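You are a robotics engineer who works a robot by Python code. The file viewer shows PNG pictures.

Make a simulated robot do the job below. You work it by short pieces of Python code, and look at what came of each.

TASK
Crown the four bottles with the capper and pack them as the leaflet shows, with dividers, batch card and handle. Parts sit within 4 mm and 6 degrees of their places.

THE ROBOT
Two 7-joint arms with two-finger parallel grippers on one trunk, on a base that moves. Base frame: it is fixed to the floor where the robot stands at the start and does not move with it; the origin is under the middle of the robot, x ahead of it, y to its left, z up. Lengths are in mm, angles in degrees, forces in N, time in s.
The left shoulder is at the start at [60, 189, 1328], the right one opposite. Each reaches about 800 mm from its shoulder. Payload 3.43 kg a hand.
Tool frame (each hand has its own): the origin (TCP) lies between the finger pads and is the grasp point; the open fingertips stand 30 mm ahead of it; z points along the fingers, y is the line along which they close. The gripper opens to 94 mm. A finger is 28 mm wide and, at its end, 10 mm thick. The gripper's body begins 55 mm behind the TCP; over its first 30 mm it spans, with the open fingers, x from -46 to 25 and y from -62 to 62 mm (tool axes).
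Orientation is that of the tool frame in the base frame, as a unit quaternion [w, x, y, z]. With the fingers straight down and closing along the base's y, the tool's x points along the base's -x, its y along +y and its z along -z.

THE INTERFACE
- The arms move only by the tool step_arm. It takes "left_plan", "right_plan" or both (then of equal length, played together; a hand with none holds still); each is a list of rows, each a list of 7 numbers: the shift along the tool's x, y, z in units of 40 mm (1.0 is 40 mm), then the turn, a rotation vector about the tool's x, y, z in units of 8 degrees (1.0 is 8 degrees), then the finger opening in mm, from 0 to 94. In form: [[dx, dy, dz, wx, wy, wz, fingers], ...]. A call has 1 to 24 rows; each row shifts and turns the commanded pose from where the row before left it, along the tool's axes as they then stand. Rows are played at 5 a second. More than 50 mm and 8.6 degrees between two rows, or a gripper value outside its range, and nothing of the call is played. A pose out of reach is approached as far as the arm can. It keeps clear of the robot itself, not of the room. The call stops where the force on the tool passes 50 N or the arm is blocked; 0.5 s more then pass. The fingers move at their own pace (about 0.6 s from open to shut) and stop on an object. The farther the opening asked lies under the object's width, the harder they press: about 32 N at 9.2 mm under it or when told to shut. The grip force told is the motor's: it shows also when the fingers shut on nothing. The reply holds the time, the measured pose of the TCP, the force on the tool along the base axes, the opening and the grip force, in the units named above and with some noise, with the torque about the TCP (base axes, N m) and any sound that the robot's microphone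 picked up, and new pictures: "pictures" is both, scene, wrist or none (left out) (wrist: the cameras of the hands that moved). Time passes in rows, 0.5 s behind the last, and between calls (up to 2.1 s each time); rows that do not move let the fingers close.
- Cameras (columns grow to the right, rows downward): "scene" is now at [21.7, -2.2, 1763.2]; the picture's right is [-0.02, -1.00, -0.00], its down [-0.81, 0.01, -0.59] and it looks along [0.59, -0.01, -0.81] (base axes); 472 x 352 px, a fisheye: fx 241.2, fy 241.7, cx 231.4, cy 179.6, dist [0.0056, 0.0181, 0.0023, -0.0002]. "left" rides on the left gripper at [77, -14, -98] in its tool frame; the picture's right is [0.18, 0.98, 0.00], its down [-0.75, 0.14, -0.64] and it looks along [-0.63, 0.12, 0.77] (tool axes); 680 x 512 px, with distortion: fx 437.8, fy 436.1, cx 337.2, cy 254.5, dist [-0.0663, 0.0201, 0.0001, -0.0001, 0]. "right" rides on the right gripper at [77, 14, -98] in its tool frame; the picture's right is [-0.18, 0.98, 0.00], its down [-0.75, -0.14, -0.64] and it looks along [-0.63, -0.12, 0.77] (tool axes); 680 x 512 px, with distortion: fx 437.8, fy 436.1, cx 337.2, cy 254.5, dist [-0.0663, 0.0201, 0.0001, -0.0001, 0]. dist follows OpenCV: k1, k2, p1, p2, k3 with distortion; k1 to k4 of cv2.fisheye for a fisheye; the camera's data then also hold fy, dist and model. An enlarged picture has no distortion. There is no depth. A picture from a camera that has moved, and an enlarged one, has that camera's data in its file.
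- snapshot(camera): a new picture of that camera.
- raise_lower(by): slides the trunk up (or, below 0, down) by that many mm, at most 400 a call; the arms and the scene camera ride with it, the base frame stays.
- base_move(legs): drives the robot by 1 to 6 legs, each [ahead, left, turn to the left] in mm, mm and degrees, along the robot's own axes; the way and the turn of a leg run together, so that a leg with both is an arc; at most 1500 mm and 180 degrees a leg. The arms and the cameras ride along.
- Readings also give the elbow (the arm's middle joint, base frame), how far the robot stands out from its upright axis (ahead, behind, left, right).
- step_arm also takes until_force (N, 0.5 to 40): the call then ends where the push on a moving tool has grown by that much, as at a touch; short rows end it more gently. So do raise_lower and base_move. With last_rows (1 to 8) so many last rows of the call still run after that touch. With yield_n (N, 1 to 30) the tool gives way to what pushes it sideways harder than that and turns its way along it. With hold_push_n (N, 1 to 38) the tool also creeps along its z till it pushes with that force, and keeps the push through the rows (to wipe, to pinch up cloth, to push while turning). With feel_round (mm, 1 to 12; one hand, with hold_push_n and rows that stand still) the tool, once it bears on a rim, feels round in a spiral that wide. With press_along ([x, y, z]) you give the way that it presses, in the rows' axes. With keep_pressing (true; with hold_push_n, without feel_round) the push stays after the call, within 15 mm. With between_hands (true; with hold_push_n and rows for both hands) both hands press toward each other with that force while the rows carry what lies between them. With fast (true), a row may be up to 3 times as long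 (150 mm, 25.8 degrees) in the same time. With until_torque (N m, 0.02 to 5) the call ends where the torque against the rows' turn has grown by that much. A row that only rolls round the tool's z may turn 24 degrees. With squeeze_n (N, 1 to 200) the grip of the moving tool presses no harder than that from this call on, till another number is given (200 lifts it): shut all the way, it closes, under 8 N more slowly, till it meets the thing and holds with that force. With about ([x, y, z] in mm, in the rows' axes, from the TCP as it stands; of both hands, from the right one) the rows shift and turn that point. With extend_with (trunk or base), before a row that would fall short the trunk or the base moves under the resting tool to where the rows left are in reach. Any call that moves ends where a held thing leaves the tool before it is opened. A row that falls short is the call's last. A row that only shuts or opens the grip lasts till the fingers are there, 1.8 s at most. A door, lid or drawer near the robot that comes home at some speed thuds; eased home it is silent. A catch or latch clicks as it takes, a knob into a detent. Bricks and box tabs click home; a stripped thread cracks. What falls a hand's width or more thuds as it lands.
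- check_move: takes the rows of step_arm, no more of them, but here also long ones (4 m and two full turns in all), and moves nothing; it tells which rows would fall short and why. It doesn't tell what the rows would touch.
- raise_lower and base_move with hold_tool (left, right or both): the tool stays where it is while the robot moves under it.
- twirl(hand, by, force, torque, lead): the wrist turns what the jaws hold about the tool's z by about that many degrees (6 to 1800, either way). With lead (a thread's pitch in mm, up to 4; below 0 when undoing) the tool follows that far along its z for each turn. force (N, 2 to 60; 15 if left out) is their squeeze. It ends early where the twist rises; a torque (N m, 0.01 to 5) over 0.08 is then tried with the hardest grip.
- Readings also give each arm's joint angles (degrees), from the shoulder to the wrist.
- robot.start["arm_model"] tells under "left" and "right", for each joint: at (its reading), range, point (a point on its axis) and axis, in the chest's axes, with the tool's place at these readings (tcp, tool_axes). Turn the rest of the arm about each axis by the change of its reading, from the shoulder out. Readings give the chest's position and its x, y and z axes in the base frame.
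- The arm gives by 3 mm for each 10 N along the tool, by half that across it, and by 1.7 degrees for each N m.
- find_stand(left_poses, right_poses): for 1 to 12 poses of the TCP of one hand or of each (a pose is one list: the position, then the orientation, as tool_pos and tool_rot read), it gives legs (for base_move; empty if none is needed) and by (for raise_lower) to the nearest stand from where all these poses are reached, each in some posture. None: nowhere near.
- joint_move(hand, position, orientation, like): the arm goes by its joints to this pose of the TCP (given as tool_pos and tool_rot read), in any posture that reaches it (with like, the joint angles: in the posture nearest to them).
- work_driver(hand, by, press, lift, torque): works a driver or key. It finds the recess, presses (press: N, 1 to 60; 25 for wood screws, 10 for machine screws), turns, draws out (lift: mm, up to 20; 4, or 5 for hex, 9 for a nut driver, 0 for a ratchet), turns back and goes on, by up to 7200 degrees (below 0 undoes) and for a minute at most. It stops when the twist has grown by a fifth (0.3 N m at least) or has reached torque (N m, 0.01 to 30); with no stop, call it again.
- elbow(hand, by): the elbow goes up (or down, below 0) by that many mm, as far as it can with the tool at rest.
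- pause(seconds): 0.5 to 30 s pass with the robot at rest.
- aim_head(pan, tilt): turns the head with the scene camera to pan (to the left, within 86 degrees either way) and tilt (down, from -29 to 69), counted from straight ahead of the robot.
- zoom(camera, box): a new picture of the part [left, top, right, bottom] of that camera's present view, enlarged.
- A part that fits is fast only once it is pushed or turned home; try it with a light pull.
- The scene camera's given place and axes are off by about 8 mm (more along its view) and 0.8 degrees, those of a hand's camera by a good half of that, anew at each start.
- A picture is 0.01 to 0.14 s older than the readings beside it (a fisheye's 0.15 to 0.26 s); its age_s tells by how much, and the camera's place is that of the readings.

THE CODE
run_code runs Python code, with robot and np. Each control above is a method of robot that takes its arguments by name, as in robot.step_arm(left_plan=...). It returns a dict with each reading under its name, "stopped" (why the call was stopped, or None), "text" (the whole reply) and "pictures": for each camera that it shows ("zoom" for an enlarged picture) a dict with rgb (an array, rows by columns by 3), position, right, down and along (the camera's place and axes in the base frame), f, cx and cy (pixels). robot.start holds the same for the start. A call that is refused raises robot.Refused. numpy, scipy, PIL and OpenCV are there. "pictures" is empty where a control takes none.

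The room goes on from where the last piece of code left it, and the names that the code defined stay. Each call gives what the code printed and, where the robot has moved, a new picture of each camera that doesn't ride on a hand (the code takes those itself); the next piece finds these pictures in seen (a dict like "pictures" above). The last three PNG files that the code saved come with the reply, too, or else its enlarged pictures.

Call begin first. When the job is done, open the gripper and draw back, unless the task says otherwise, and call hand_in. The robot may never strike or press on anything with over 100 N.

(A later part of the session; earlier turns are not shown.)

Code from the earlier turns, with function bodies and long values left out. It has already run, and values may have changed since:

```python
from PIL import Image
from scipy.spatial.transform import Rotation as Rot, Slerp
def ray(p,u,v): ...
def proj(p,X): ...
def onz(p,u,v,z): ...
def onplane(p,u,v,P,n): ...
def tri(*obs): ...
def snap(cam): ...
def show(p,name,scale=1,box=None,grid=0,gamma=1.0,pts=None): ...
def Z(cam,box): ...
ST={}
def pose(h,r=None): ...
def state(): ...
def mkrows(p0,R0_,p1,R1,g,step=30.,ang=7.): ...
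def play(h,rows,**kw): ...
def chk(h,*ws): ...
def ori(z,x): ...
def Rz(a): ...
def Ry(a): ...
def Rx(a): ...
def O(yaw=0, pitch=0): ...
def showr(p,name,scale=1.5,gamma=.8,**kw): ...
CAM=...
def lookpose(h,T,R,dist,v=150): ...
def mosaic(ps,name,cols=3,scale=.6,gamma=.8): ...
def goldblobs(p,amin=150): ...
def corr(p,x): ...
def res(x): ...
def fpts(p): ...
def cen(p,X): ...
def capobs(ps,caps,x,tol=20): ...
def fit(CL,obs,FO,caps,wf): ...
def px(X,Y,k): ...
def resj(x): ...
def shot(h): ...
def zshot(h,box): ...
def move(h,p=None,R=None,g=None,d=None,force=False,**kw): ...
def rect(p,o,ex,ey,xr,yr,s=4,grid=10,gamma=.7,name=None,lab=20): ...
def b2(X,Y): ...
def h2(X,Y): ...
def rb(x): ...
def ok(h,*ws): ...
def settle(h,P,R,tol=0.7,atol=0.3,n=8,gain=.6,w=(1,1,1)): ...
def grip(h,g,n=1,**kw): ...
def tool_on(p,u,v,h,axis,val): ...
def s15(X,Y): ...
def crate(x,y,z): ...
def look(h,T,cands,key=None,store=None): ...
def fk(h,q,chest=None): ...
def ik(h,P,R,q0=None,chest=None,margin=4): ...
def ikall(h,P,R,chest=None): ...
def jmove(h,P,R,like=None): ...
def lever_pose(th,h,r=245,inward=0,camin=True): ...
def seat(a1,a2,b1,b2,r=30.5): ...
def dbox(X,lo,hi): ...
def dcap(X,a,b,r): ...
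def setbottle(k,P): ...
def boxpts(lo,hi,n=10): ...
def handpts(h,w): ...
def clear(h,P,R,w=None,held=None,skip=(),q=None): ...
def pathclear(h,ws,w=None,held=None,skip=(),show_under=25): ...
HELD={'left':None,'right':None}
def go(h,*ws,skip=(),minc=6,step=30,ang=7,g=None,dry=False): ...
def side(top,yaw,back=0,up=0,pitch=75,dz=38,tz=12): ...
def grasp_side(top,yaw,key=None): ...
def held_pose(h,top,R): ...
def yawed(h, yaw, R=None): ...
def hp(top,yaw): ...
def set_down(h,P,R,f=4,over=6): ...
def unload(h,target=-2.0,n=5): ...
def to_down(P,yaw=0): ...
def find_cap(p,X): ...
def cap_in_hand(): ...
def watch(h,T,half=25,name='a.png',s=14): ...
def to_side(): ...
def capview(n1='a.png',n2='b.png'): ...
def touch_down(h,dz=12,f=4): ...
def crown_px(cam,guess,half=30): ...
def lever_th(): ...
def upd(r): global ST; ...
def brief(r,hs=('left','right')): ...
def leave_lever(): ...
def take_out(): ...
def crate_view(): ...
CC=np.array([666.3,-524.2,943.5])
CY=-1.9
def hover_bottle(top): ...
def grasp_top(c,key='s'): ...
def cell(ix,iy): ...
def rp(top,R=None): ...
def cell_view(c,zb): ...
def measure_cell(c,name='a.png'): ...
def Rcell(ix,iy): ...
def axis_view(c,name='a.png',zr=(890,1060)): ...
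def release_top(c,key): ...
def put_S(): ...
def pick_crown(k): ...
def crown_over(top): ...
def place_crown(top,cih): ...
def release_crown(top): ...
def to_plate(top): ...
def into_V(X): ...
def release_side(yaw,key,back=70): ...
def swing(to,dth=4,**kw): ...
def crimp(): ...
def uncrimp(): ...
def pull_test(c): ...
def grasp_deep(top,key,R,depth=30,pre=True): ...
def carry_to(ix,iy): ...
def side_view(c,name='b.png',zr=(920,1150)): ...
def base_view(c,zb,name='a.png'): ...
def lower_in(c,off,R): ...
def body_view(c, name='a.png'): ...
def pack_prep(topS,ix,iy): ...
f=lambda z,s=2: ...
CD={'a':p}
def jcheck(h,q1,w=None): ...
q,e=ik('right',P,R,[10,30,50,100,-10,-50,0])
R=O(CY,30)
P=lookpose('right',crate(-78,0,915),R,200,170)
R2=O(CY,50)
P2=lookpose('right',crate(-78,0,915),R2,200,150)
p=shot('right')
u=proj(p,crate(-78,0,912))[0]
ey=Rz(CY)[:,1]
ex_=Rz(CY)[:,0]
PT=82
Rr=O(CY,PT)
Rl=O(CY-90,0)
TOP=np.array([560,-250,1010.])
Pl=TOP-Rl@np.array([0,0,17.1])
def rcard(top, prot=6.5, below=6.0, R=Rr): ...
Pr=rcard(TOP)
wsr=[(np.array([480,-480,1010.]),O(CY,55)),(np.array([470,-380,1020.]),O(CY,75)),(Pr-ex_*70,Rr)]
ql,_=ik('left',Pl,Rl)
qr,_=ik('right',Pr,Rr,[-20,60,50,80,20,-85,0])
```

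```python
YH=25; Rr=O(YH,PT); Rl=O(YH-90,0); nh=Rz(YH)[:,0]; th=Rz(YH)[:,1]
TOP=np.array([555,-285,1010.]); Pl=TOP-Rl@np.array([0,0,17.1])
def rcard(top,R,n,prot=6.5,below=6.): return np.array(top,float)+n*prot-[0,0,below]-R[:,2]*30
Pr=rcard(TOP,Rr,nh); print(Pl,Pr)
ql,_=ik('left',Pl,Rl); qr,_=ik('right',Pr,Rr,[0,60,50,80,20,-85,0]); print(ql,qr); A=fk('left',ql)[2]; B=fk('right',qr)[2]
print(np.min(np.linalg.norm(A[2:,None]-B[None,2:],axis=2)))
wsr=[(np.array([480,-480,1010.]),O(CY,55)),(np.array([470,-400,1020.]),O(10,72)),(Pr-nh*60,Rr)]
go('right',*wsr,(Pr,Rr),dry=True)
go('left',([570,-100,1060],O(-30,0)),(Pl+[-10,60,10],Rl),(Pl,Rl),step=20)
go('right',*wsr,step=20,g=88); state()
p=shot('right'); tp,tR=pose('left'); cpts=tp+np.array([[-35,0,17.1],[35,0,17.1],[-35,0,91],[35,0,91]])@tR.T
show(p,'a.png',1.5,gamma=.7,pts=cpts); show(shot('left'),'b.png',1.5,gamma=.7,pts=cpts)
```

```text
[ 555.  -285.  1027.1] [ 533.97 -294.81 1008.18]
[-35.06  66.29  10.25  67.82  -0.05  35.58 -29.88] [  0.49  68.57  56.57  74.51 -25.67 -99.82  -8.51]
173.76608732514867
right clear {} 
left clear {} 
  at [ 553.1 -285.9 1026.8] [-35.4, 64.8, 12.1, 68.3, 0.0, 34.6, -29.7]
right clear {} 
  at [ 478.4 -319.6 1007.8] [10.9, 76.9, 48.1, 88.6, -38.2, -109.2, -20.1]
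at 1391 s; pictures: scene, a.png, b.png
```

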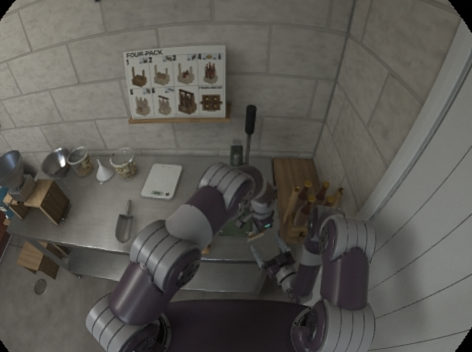

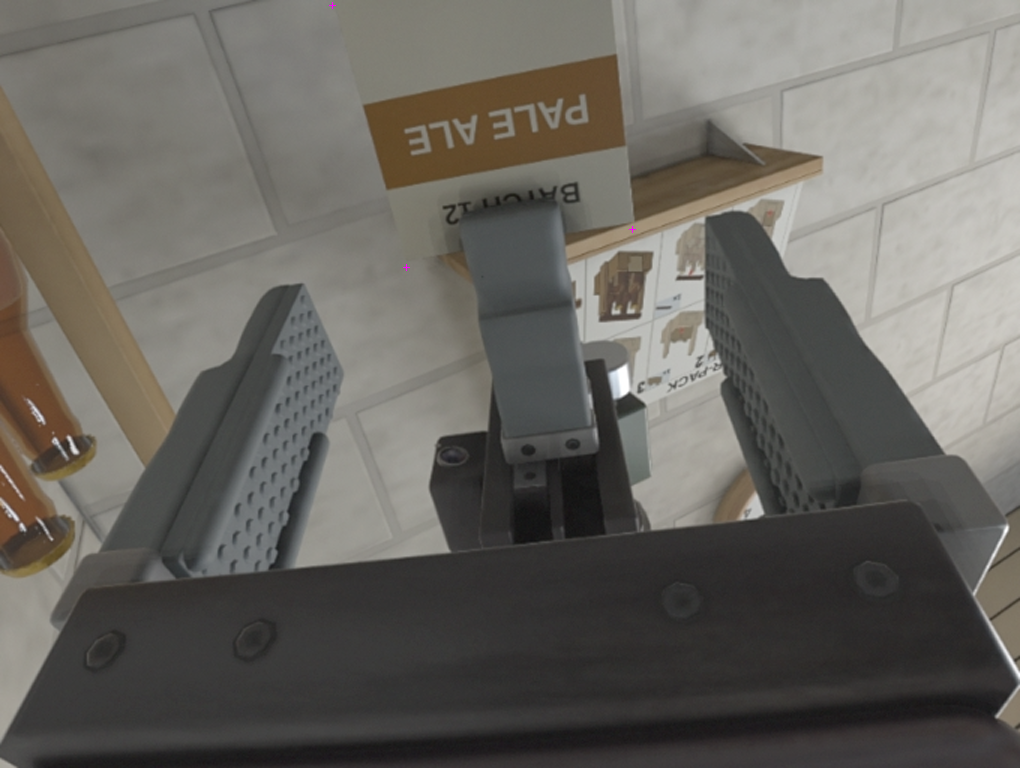

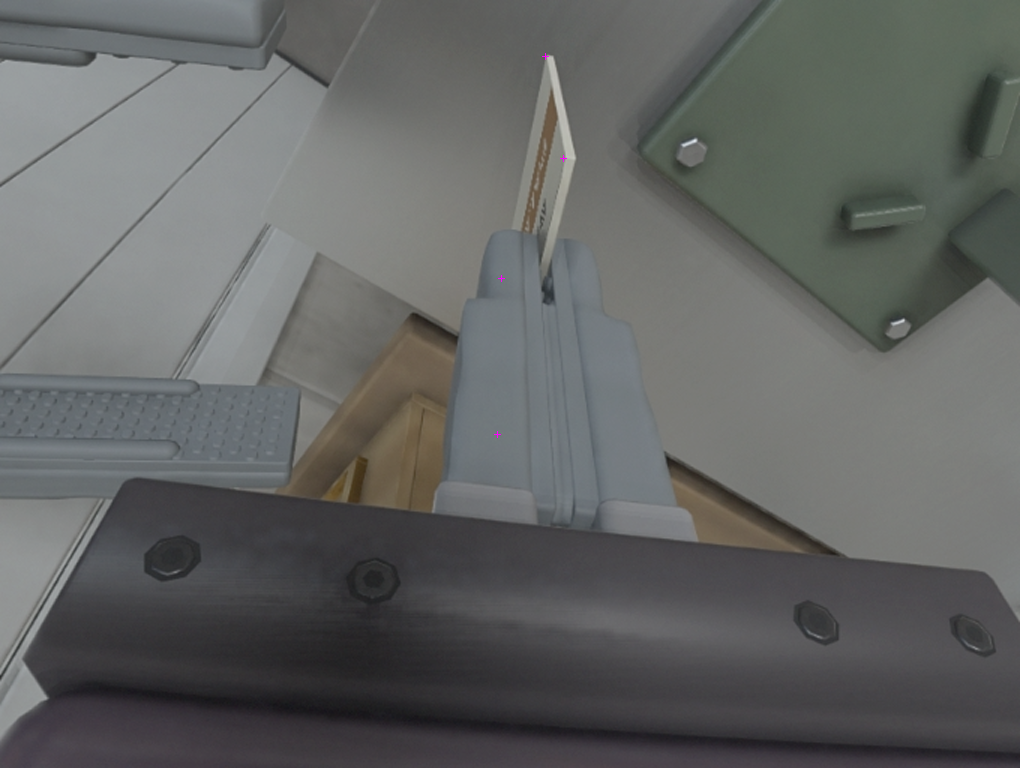

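```python
def card_left():
    tp,tR=pose('left'); return tp+tR@np.array([-.3,.2,17.1]),tR
state(); T,tR=card_left(); Pr=rcard(T,Rr,nh)
move('right',Pr-nh*12,Rr,step=8,quiet=True); settle('right',Pr-nh*12,Rr,tol=.9,n=5,gain=.5,atol=.4); state()
def ho_view():
    state(); T,tR=card_left()
    a=rect(shot('right'),T-nh*.85,-th,[0,0,1],(-60,60),(-60,30),7,grid=5,lab=10)
    p=shot('left'); rp_,rR=pose('right'); w=ST['right_gripper_width']/2
    pts=[rp_+rR@np.array([sx*14,sy*w,30]) for sx in(-1,1) for sy in (-1,1)]
    show(p,'b.png',2,box=(150,0,500,370),gamma=.7,pts=pts); Image.fromarray(a).save('a.png')
    print('right tcp in card frame (n,t,z)',[(rp_-T)@v for v in (nh,th,np.array([0,0,1]))],'tips',[round((q-T)@nh,1) for q in pts])
ho_view()
```

```text
settled right 4 err [-0.48  0.1   0.12] [-0.1  -0.22 -0.18]
right tcp in card frame (n,t,z) [np.float64(-35.73096260339265), np.float64(0.5169699263179751), np.float64(-1.7017428836419413)] tips [np.float64(-4.2), np.float64(-4.0), np.float64(-8.1), np.float64(-7.8)]
at 1397 s; pictures: scene, b.png, a.png
```

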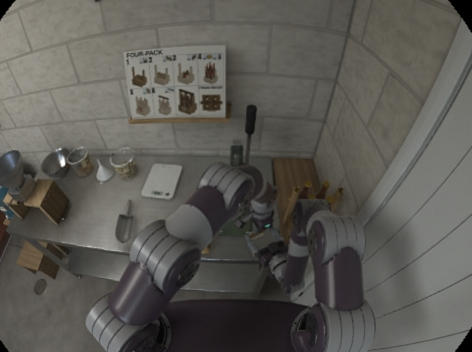

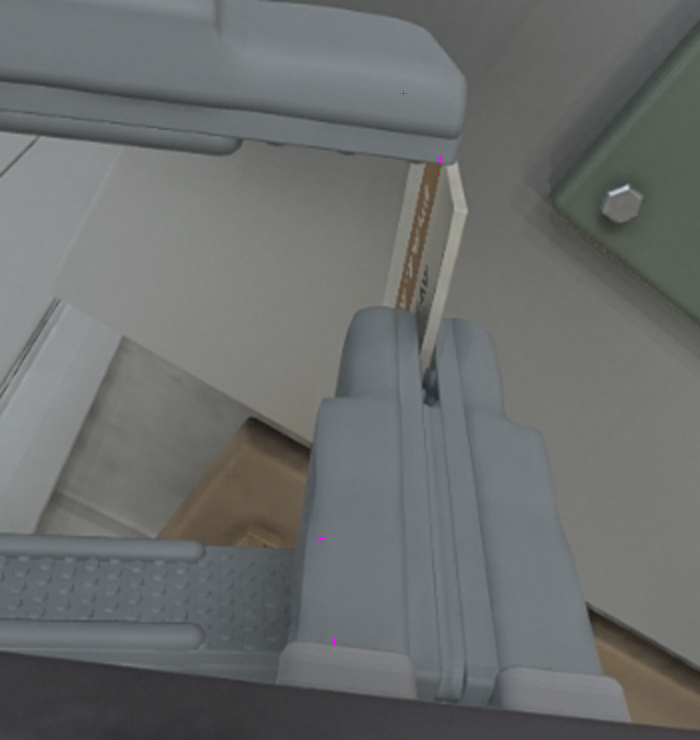

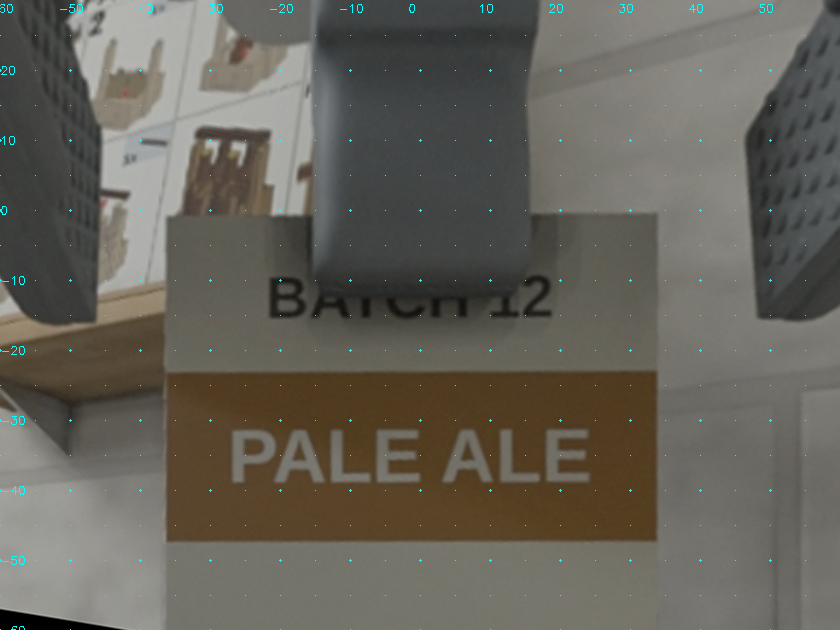

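```python
state(); T,tR=card_left(); Pr=rcard(T,Rr,nh,prot=5.2)+th*1.6
r=move('right',Pr,Rr,step=3,until_force=3,quiet=True); assert not r['stopped']
settle('right',Pr,Rr,tol=.7,n=6,gain=.5,atol=.4); grip('right',76,3); ho_view()
```

```text
settled right 5 err [ 0.39 -0.32 -0.08] [ 0.1  -0.1  -0.46]
right tcp in card frame (n,t,z) [np.float64(-24.07769908369677), np.float64(1.3722180426717687), np.float64(-1.801742883641964)] tips [np.float64(7.3), np.float64(7.8), np.float64(3.5), np.float64(3.9)]
at 1402 s; pictures: scene, b.png, a.png
```

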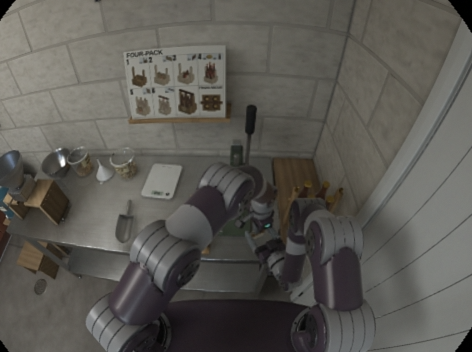

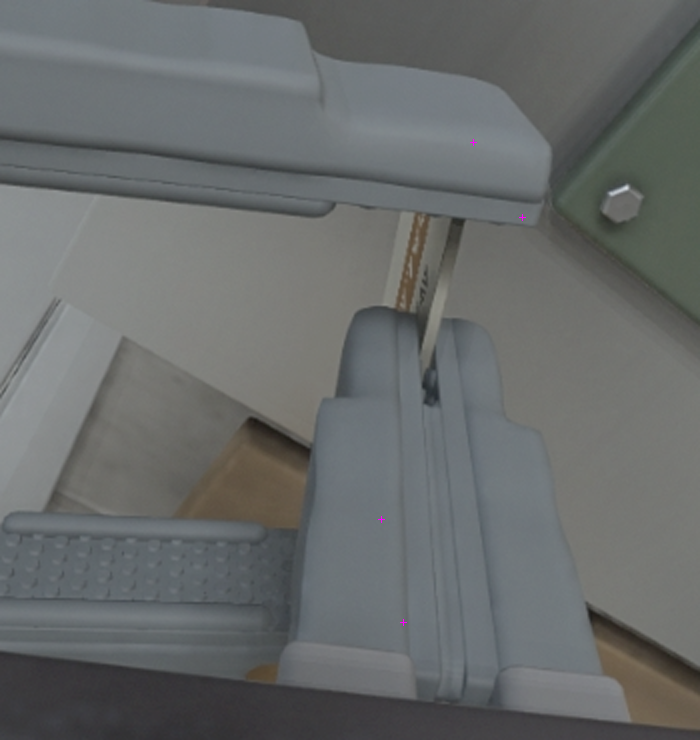

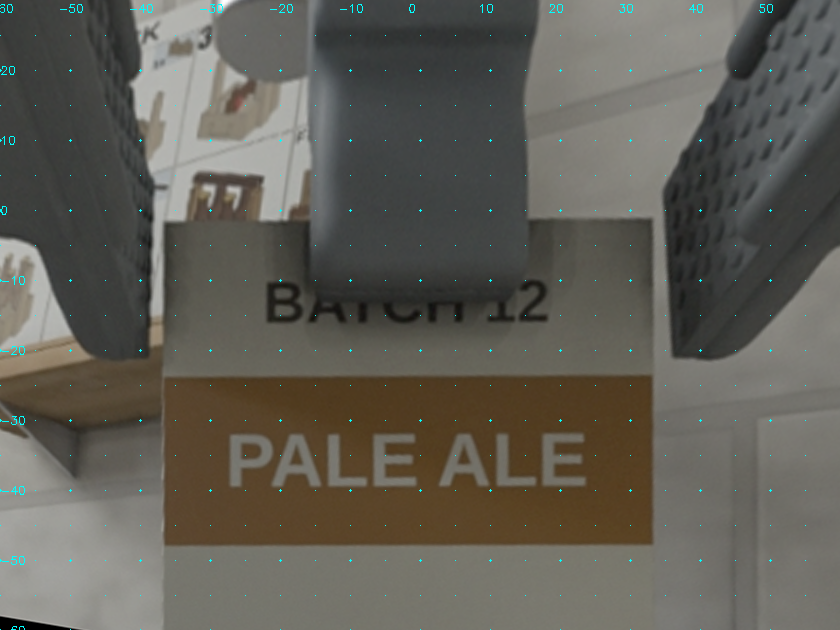

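```python
r=grip('right',56,7,squeeze_n=12); state(); brief(ST); ho_view()
```

```text
t=1405 stop= | left p=[ 553.3 -286.3 1026.9] F=[ 0.99 -3.14 -0.05] T=[-0.03  0.01  0.06] w=1.0 g=32.5 | right p=[ 531.  -294.7 1008. ] F=[-0.62  2.73  0.2 ] T=[-0.02 -0.01  0.  ] w=69.4 g=9.7
right tcp in card frame (n,t,z) [np.float64(-24.011752817360122), np.float64(2.2237668250971008), np.float64(-1.801741947985306)] tips [np.float64(7.5), np.float64(7.7), np.float64(3.7), np.float64(3.9)]
at 1406 s; pictures: scene, b.png, a.png
```

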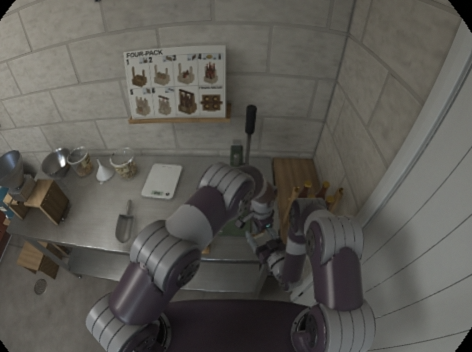

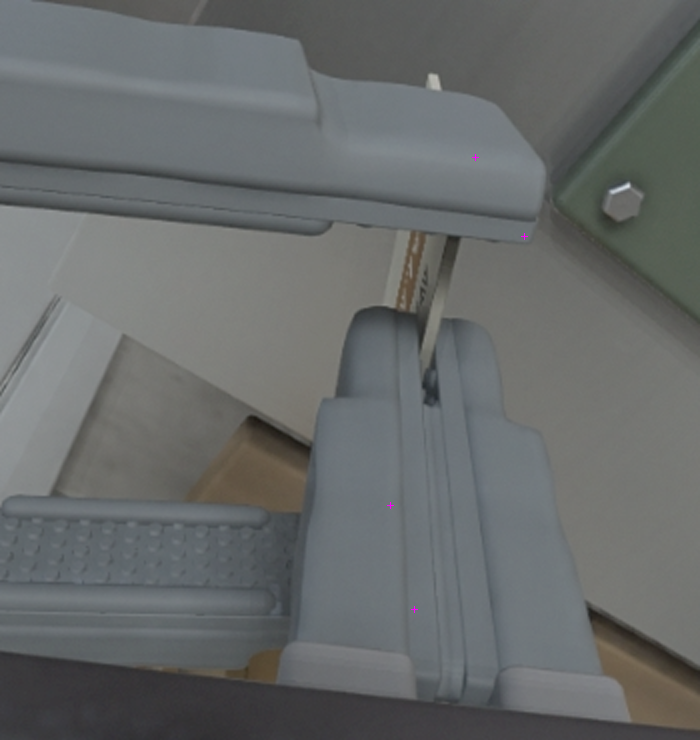

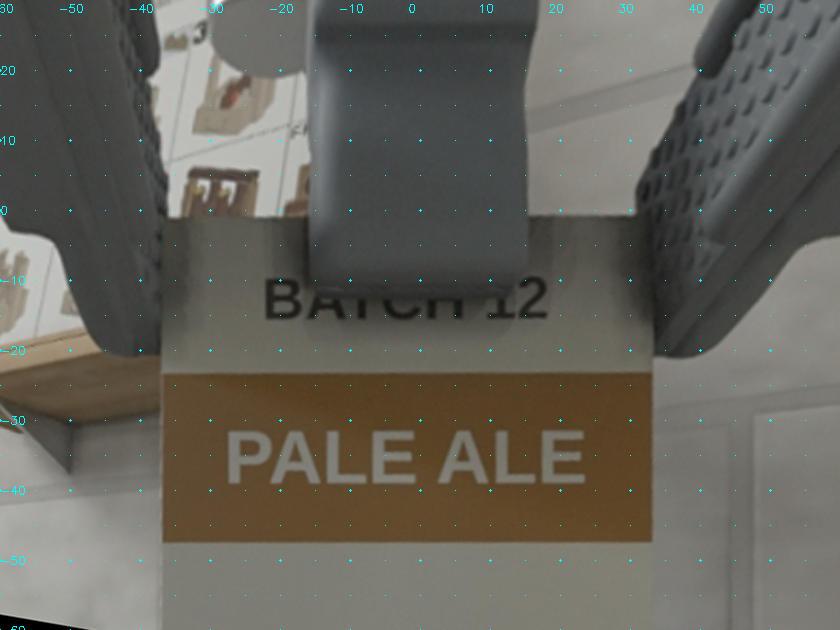

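```python
state(); T,tR=card_left(); rp_,rR=pose('right')
T=T+th*2.2-nh*0.6-[0,0,.8]
CR_p=rR.T@(T-rp_); CR_p[1]=0
CR_R=rR.T@np.stack([nh,th,[0,0,1]],1)   # card axes (normal, left, up) in the right tool
print(CR_p,CR_R)
grip('left',16,4); HELD['left']=None; state(); brief(ST)
r=move('left',d=[0,0,45],step=6,until_force=3,quiet=True); assert not r['stopped']; state(); brief(ST)
def card_now():
    p,R=pose('right'); return p+R@CR_p,R@CR_R
def card_pts():
    T,A=card_now(); return T+np.array([[0,35,0],[0,-35,0],[0,35,-74],[0,-35,-74]])@A.T
T,A=card_now()
a=rect(shot('right'),T-A[:,0]*.85,-A[:,1],A[:,2],(-60,60),(-70,20),7,grid=5,lab=10,name='a.png')
show(shot('left'),'b.png',2,box=(150,0,500,370),gamma=.7,pts=card_pts())
```

```text
[-4.22  0.   23.05] [[-0.14  0.01 -0.99]
 [ 0.01  1.    0.  ]
 [ 0.99 -0.01 -0.14]]
t=1408 stop= | left p=[ 553.2 -286.  1026.6] F=[ 0.01  0.02 -0.3 ] T=[-0.02 -0.01  0.01] w=15.9 g=0.1 | right p=[ 530.4 -294.7 1008.3] F=[ 0.09 -0.18 -0.07] T=[ 0.    0.01 -0.01] w=69.4 g=9.6
t=1411 stop= | left p=[ 554.2 -285.3 1070.8] F=[-0.14 -0.05 -0.45] T=[-0.02  0.    0.  ] w=15.9 g=0.0 | right p=[ 529.9 -294.7 1008.3] F=[-0.06  0.45 -0.12] T=[ 0.   -0.01 -0.02] w=69.4 g=9.0
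at 1411 s; pictures: scene, a.png, b.png
```

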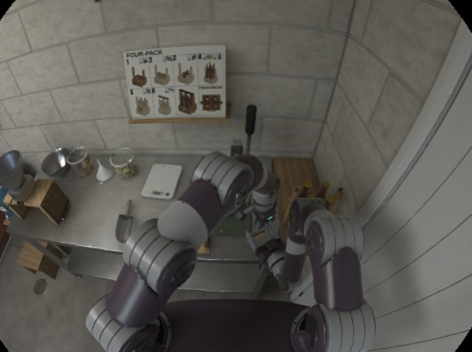

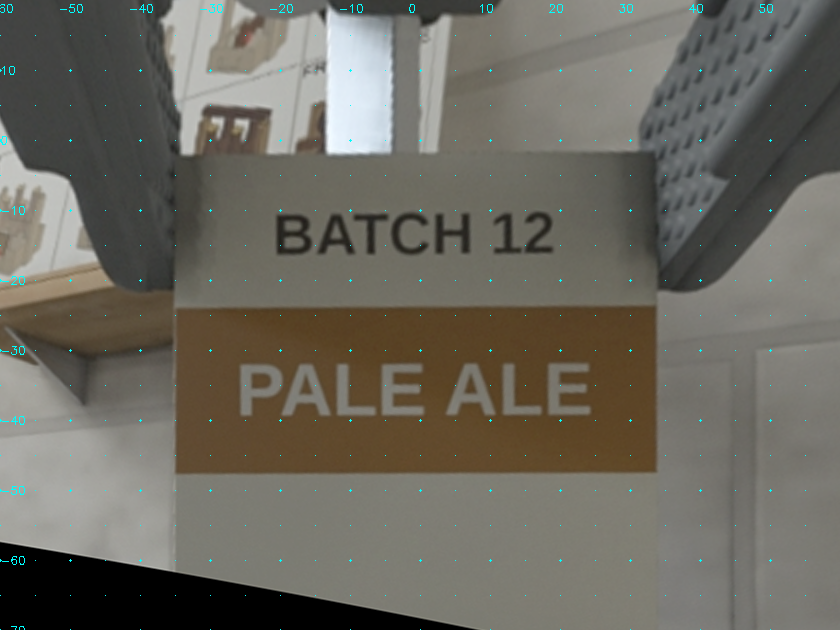

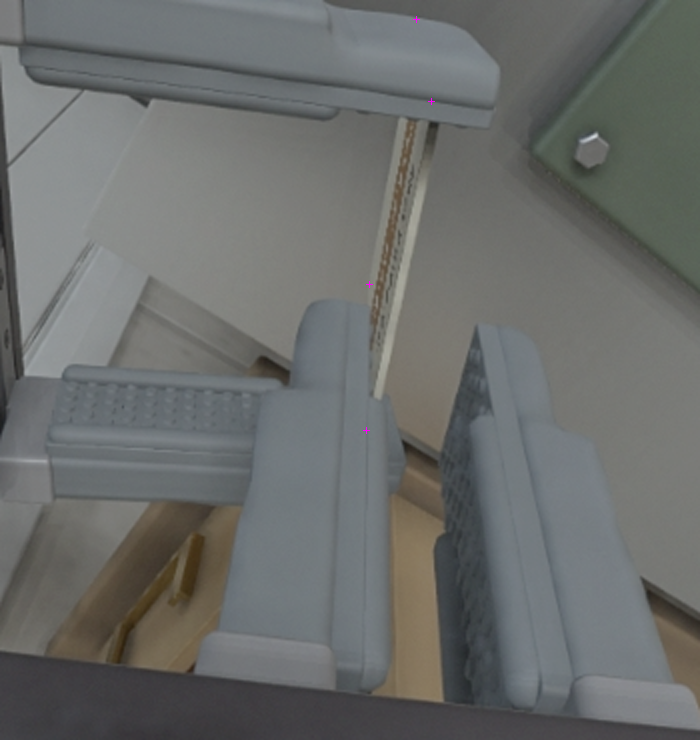

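```python
cp_=boxpts([-1,-35,-74],[1,35,0]); HELD['right']=(CR_p+cp_@CR_R.T,np.ones(len(cp_)))
def cardpose(x,y,z,tilt=0,yaw=0):
    A=Rz(CY+yaw)@Ry(tilt); R=A@CR_R.T; return crate(x,y,z)-R@CR_p,R
move('left',d=[0,30,40],step=15,quiet=True)
wsr=[(pose('right')[0]-nh*25,Rr),(np.array([490,-400,1005.]),O(12,PT)),cardpose(-130,1.5,1000),cardpose(-107,1.5,1000)]
go('right',*wsr,step=15,ang=4); state(); brief(ST,['right'])
R=O(CY-90,25); cpos=crate(-77.5,265,1085); P=cpos-R@CAM['left'][0]; print(P)
go('left',(P+[-10,60,30],R),(P,R),g=94,dry=True)
q,_=ik('left',P,R); A=fk('left',q)[2]; B=fk('right',np.array(ST['right_joint angles']))[2]; print(q,np.min(np.linalg.norm(A[2:,None]-B[None,2:],axis=2)))
```

```text
right clear {} 
  at [ 536.1 -517.7  998.4] [35.6, 76.6, 42.1, 80.0, -33.4, -97.9, -10.0]
t=1419 stop= | right p=[ 536.1 -517.5  998.4] F=[0.15 0.01 0.05] T=[ 0.   -0.03  0.03] w=69.4 g=9.5
[ 607.93 -368.38 1028.72]
left clear {'head': 7, 'bell': 12, 'lever': 16, 'ram': 17} 
[-31.42  77.35   9.61  45.86  35.17  39.7  -86.44] 317.4732421773058
at 1419 s; pictures: scene
```

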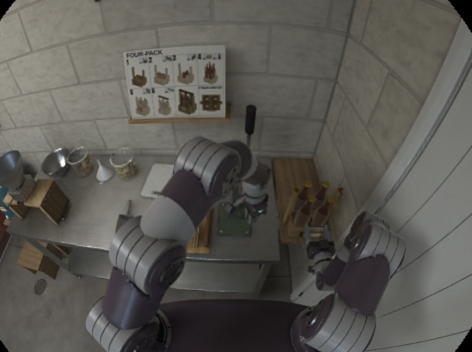

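```python
for yw in (-92,-102,-112):
  for pt in (15,25):
    for yy,zz in ((265,1085),(235,1085),(215,1100)):
        R=O(yw,pt); cpos=crate(-79,yy,zz); P=cpos-R@CAM['left'][0]; q,e=ik('left',P,R)
        cl=clear('left',P,R,94,None,(),q); d=R.T@(crate(-77,0,920)-cpos); d=CAM['left'][1].T@d
        X=P+handpts('left',94)@R.T; rp_,rR=cardpose(-77,1.5,1000); Y=rp_+handpts('right',70)@rR.T
        print(yw,pt,yy,P.round(0),round(e),q.round(0),{k:round(v) for k,v in cl.items() if v<35},(337+437*d[0]/d[2]).round(),(254+437*d[1]/d[2]).round(),np.linalg.norm(X[:,None]-Y[None],axis=2).min().round())
```

```text
-92 15 265 [ 607. -357. 1010.] 0 [-34.  84.   3.  44.  19.  43. -71.] {} 286.0 274.0 86.0
-92 15 235 [ 606. -387. 1010.] 0 [-36.  92.  -3.  34.  16.  49. -66.] {'postL': 13} 290.0 250.0 57.0
-92 15 215 [ 605. -407. 1025.] 4 [-38.  96. -12.  37.  16.  51. -63.] {'postL': -7, 'bbc3': 27, 'bnc3': 31} 295.0 214.0 37.0
-92 25 265 [ 606. -368. 1029.] 0 [-32.  77.  10.  46.  35.  39. -87.] {'head': 22, 'postL': 27, 'lever': 24} 297.0 199.0 70.0
-92 25 235 [ 605. -398. 1029.] 0 [-34.  83.   4.  41.  32.  42. -80.] {'postL': -3, 'bbc3': 32} 301.0 174.0 42.0
-92 25 215 [ 605. -418. 1044.] 0 [-36.  86.   1.  38.  30.  45. -75.] {'postL': -9, 'bbc1': 32, 'bbc3': 19, 'bnc3': 27} 306.0 136.0 23.0
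-102 15 265 [ 589. -357. 1010.] 0 [-34.  81.   5.  46.  20.  44. -82.] {} 351.0 280.0 90.0
-102 15 235 [ 588. -387. 1010.] 0 [-37.  89.  -1.  38.  18.  49. -77.] {'crate': 29, 'postL': 8, 'bbc3': 34} 352.0 256.0 61.0
-102 15 215 [ 587. -407. 1025.] 2 [-38.  94. -12.  41.  17.  51. -74.] {'crate': 34, 'postL': 2, 'bbc3': 14, 'bnc3': 29} 353.0 219.0 40.0
-102 25 265 [ 587. -368. 1029.] 0 [-32.  76.  11.  47.  36.  43. -96.] {'head': 26, 'postL': 24, 'lever': 29} 362.0 205.0 74.0
-102 25 235 [ 586. -398. 1029.] 0 [-35.  82.   5.  42.  33.  45. -90.] {'postL': 5, 'bbc3': 20, 'bnc3': 34} 363.0 181.0 45.0
-102 25 215 [ 585. -418. 1044.] 0 [-36.  84.   2.  39.  31.  48. -85.] {'postL': 1, 'bbc3': 7, 'bnc3': 14} 366.0 142.0 24.0
-112 15 265 [ 572. -354. 1010.] 0 [-35.  79.   7.  49.  21.  44. -93.] {} 416.0 279.0 81.0
-112 15 235 [ 571. -384. 1010.] 0 [-37.  85.   2.  42.  19.  49. -87.] {'crate': 25, 'postL': 25, 'bbc3': 30} 415.0 255.0 53.0
-112 15 215 [ 570. -404. 1025.] 1 [-39.  92. -12.  46.  19.  51. -84.] {'crate': 32, 'postL': 18, 'bbc3': 11, 'bnc3': 26} 412.0 217.0 34.0
-112 25 265 [ 567. -365. 1029.] 0 [ -32.   75.   11.   49.   35.   46. -105.] {'head': 30, 'lever': 33} 428.0 206.0 65.0
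-112 25 235 [ 566. -395. 1029.] 0 [-35.  81.   6.  44.  33.  49. -99.] {'postL': 25, 'bbc3': 19, 'bnc3': 34} 428.0 181.0 36.0
-112 25 215 [ 566. -415. 1044.] 0 [-37.  83.   1.  42.  32.  51. -95.] {'postL': 18, 'bbc3': 10, 'bnc3': 16} 427.0 142.0 22.0
at 1419 s; pictures: none, as the robot has not moved
```

```python
R=O(-102,25); cpos=crate(-79,265,1085); P=cpos-R@CAM['left'][0]
go('left',(P+[-25,60,30],R),(P,R),g=94,step=15)
def slot_view(name='a.png',zc=925,h=42):
    state(); p=shot('left'); u=proj(p,crate(-80,0,zc))[0]
    z=zshot('left',[u[0]-h*1.9,u[1]-h*1.43,u[0]+h*1.9,u[1]+h*1.43])
    a=rect(z,crate(0,36.5,0),ex_,[0,0,1],(-112,-62),(zc-45,zc+45),10,grid=5,lab=10,gamma=.6)
    b=rect(z,[CC[0],CC[1],913.3],ex_,-ey,(-100,-60),(-45,45),10,grid=5,lab=10,gamma=.6)
    Image.fromarray(np.hstack([a,b])).save(name); T,A=card_now(); B=T-A[:,2]*74
    print('card bottom (kin, crate)',(Rz(CY).T@(B-[CC[0],CC[1],0])).round(1),'axes',np.degrees(Rot.from_matrix(Rz(CY).T@A).as_rotvec()).round(1)); return p,z
p,z=slot_view(); show(p,'b.png',1.5,gamma=.7,pts=card_pts())
```

```text
left clear {'head': 20, 'postL': 24} 
  at [ 583.5 -368.  1028.1] [-32.1, 74.8, 10.8, 49.7, 36.6, 41.6, -96.9]
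card bottom (kin, crate) [-107.1    2.2  925.4] axes [ 0.1  0.  -0.1]
at 1423 s; pictures: scene, a.png, b.png
```

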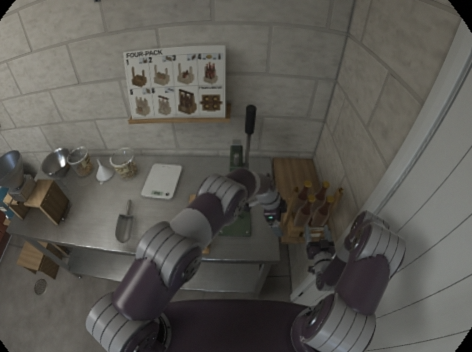

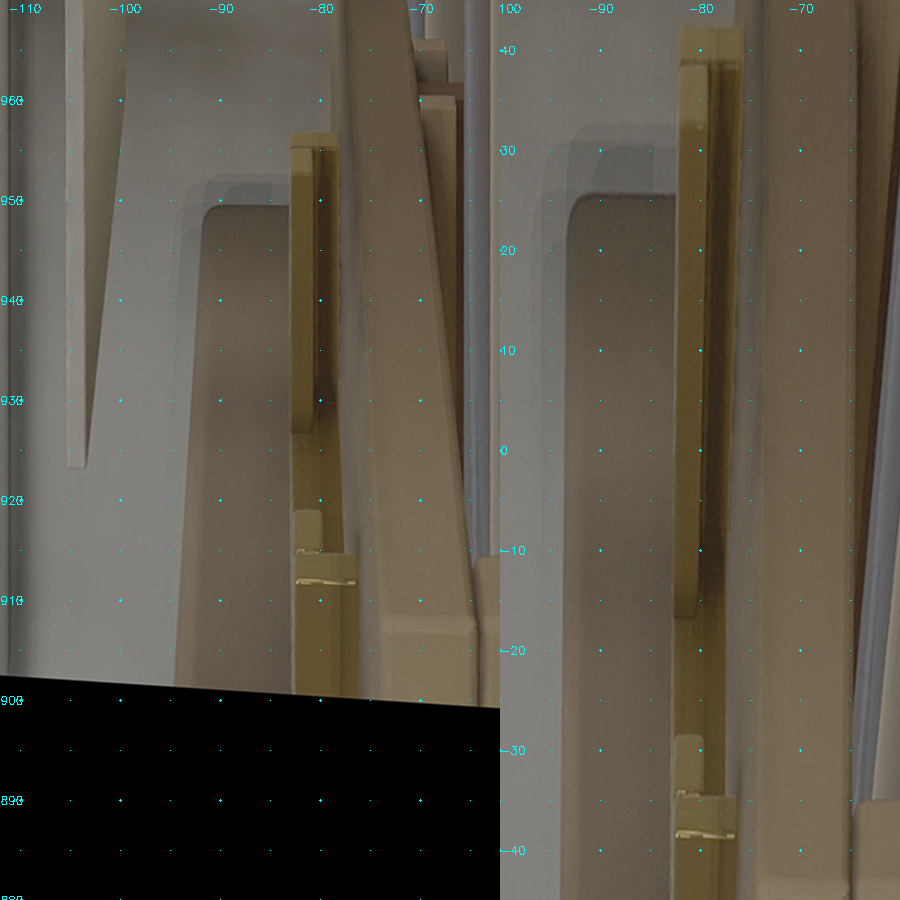

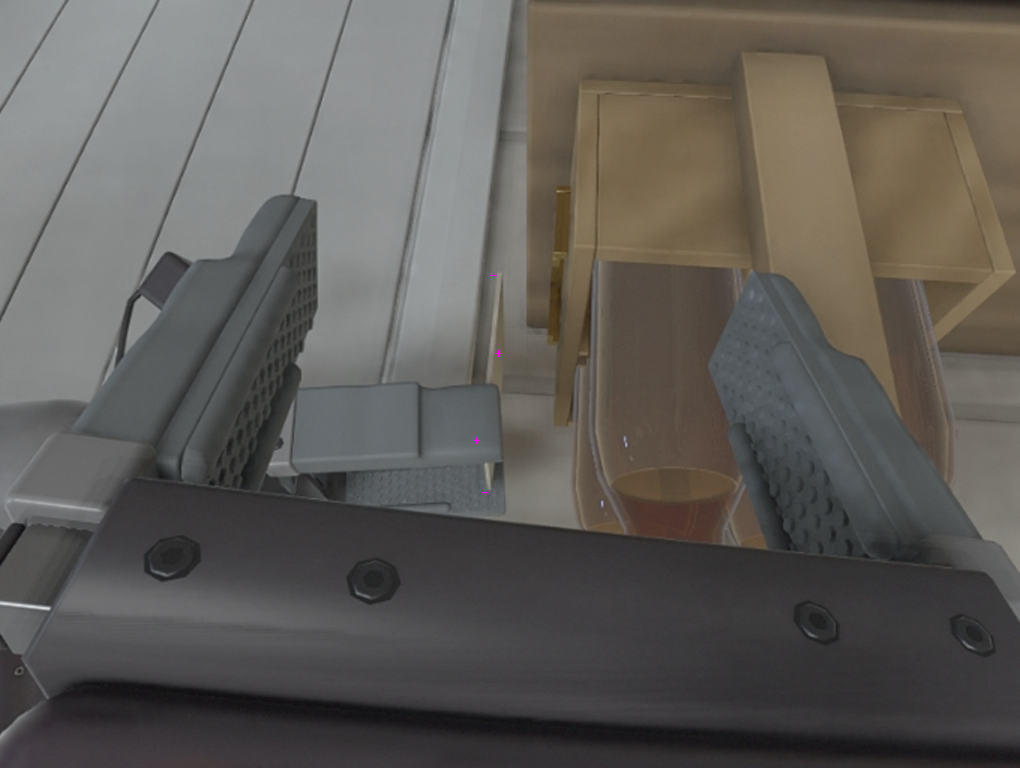

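```python
P,R=cardpose(-88,1.5,1002,yaw=.6); r=move('right',P,R,step=4,until_force=3,quiet=True); assert not r['stopped']
settle('right',P,R,tol=.7,n=5,gain=.5,atol=.3)
slot_view()
def front_view(name='b.png',x=-78):
    p=zshot('right',[110,0,560,200]); return rect(p,crate(x,0,0),-ey,[0,0,1],(-55,55),(895,965),10,grid=5,lab=10,name=name)
front_view();
```

```text
settled right 4 err [ 0.1  -0.94 -1.2 ] [0.06 0.03 0.03]
card bottom (kin, crate) [-87.9   0.6 926.8] axes [ 0.  -0.1  0.5]
at 1428 s; pictures: scene, a.png, b.png
```

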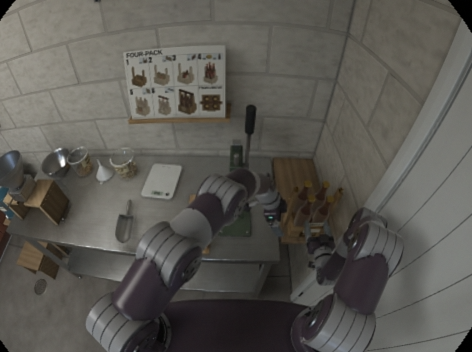

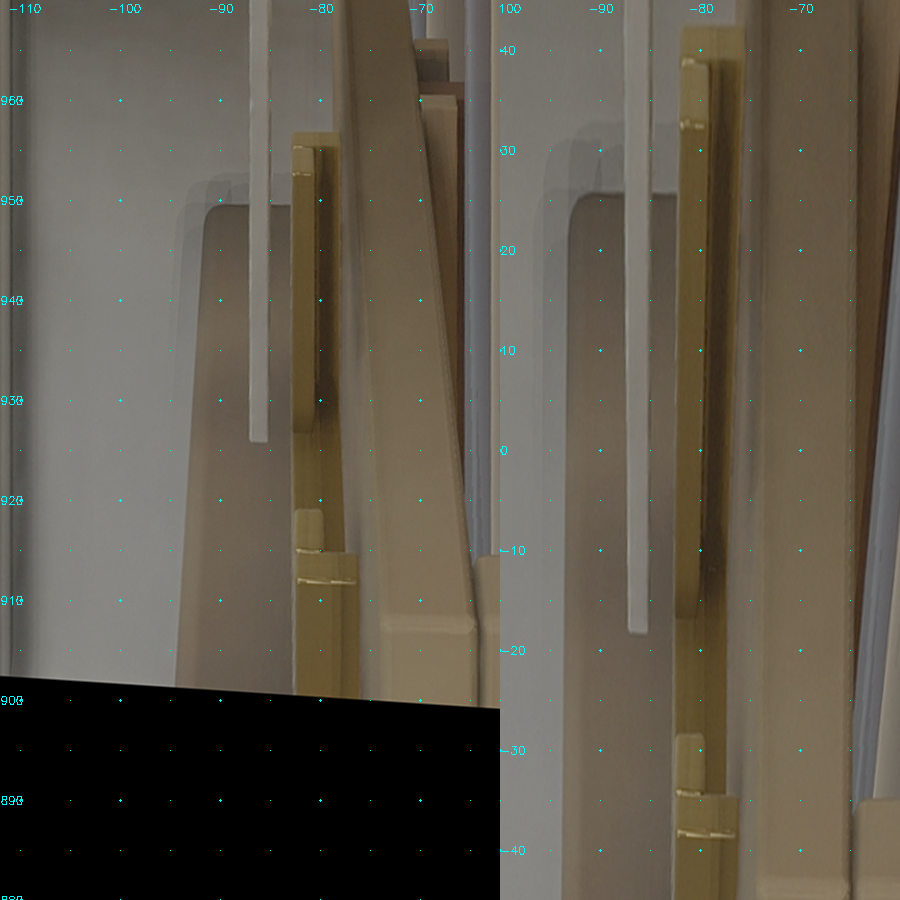

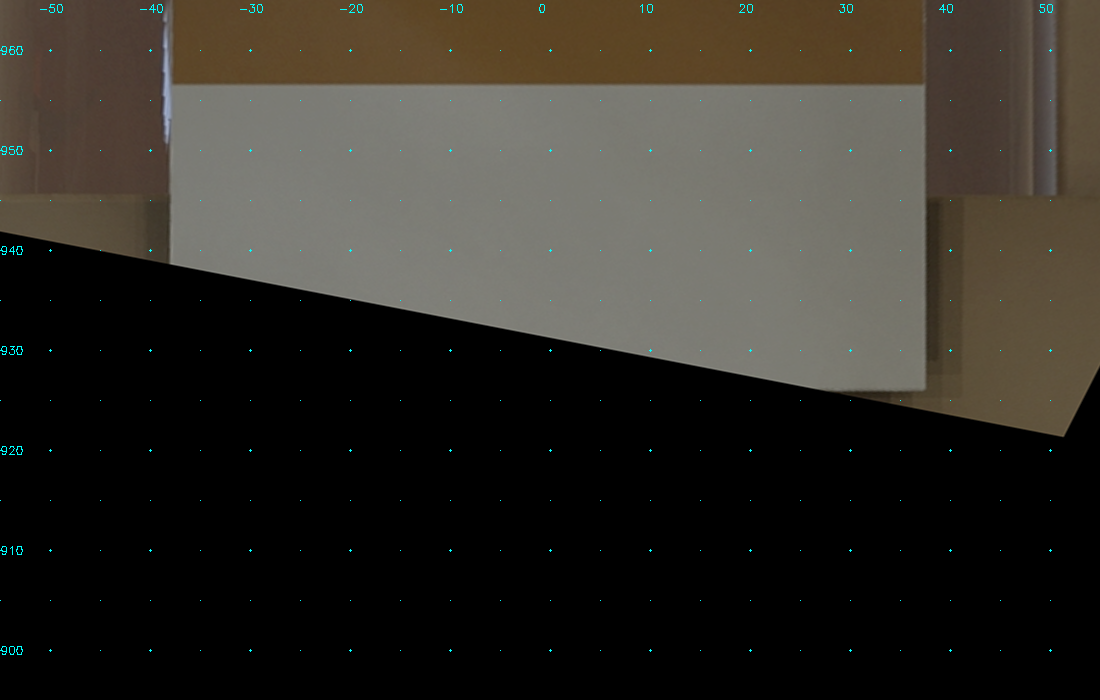

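```python
P,R=cardpose(-89,1.5,976,yaw=.6); r=move('right',P,R,step=3,until_force=2,quiet=True); assert not r['stopped']
slot_view(); front_view(x=-84);
```

```text
card bottom (kin, crate) [-88.4   1.3 902.9] axes [-0.4  0.2  0.4]
at 1431 s; pictures: scene, a.png, b.png
```

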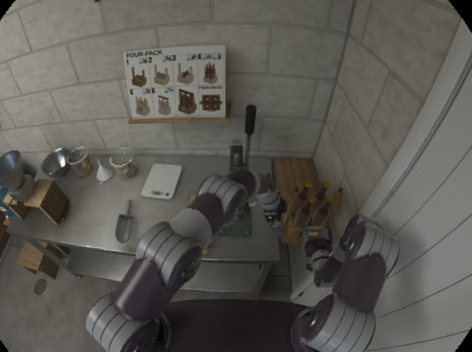

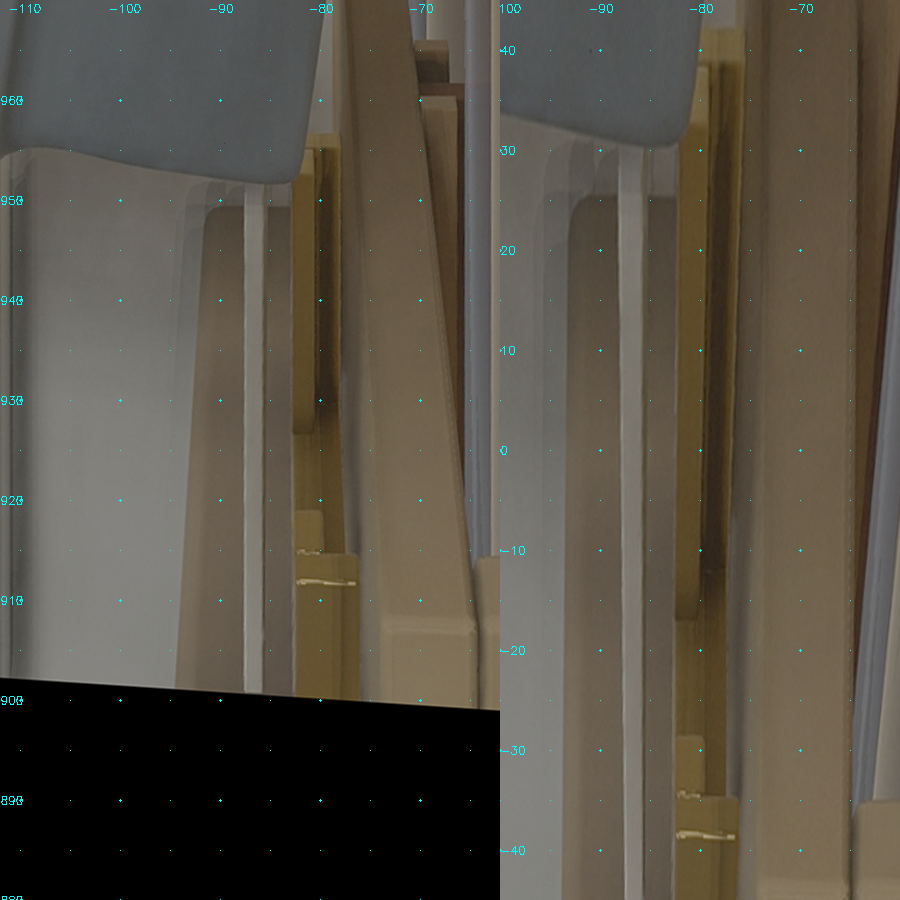

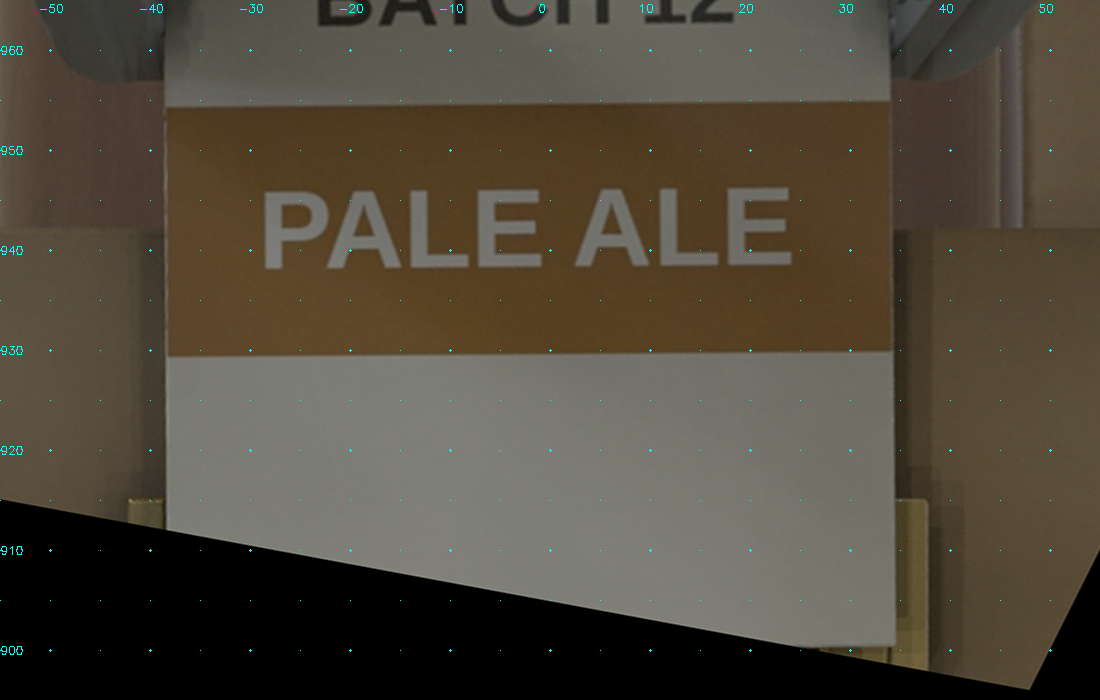

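```python
P,R=cardpose(-88,1.0,999,yaw=.6); r=move('right',P,R,step=4,until_force=2,quiet=True); assert not r['stopped']
P,R=cardpose(-80.5,1.0,998,yaw=.6); r=move('right',P,R,step=1.5,until_force=1.5,quiet=True)
P,R=cardpose(-79.6,1.0,997,yaw=.6); settle('right',P,R,tol=.6,n=6,gain=.5,atol=.3,w=(1,1,.3))
slot_view(); brief(ST,['right'])
```

```text
settled right 5 err [ 0.02 -1.16  0.2 ] [ 0.13 -0.05 -0.06]
card bottom (kin, crate) [-79.6  -0.1 923.1] axes [0.1 0.  0.7]
t=1438 stop= | right p=[ 563.4 -521.2  996.1] F=[0.07 0.35 0.03] T=[-0.01  0.   -0.02] w=69.4 g=9.9
at 1437 s; pictures: scene, a.png
```

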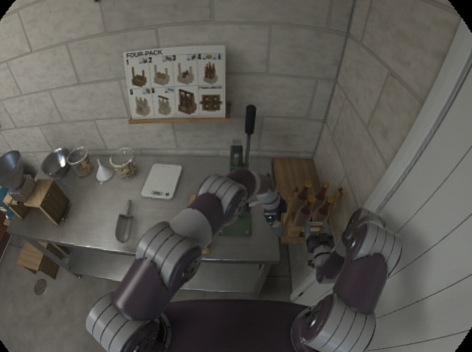

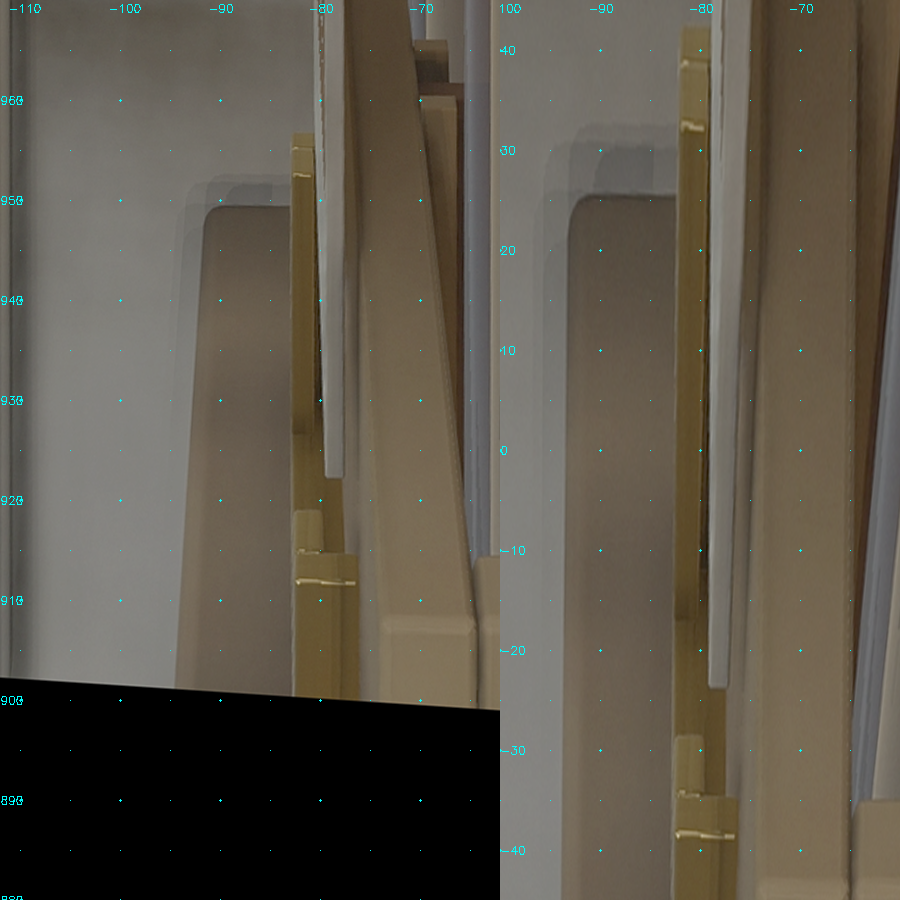

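```python
P,R=cardpose(-79.1,1.2,994,yaw=.6); r=move('right',P,R,step=1.5,until_force=1.5,quiet=True); state()
T,A=card_now(); print((Rz(CY).T@(T-A[:,2]*74-[CC[0],CC[1],0])).round(1))
P,R=cardpose(-79.1,1.2,985,yaw=.6); r=move('right',P,R,step=1.2,until_force=1.2,quiet=True)
slot_view(); brief(ST,['right']); front_view(x=-79);
```

```text
[-78.8   0.4 919.3]
t=1441 stop=stopped in row 7 (right hand): the force on the tool changed by as muc | right p=[ 563.1 -518.4  985.7] F=[0.4 0.  0.2] T=[ 0.   -0.03  0.01] w=69.4 g=9.6
card bottom (kin, crate) [-80.1   2.5 912.9] axes [0.1 0.1 0.5]
t=1441 stop= | right p=[ 563.1 -518.5  985.9] F=[ 0.16 -0.15  0.16] T=[-0.03 -0.03  0.01] w=69.4 g=10.1
at 1441 s; pictures: scene, a.png, b.png
```

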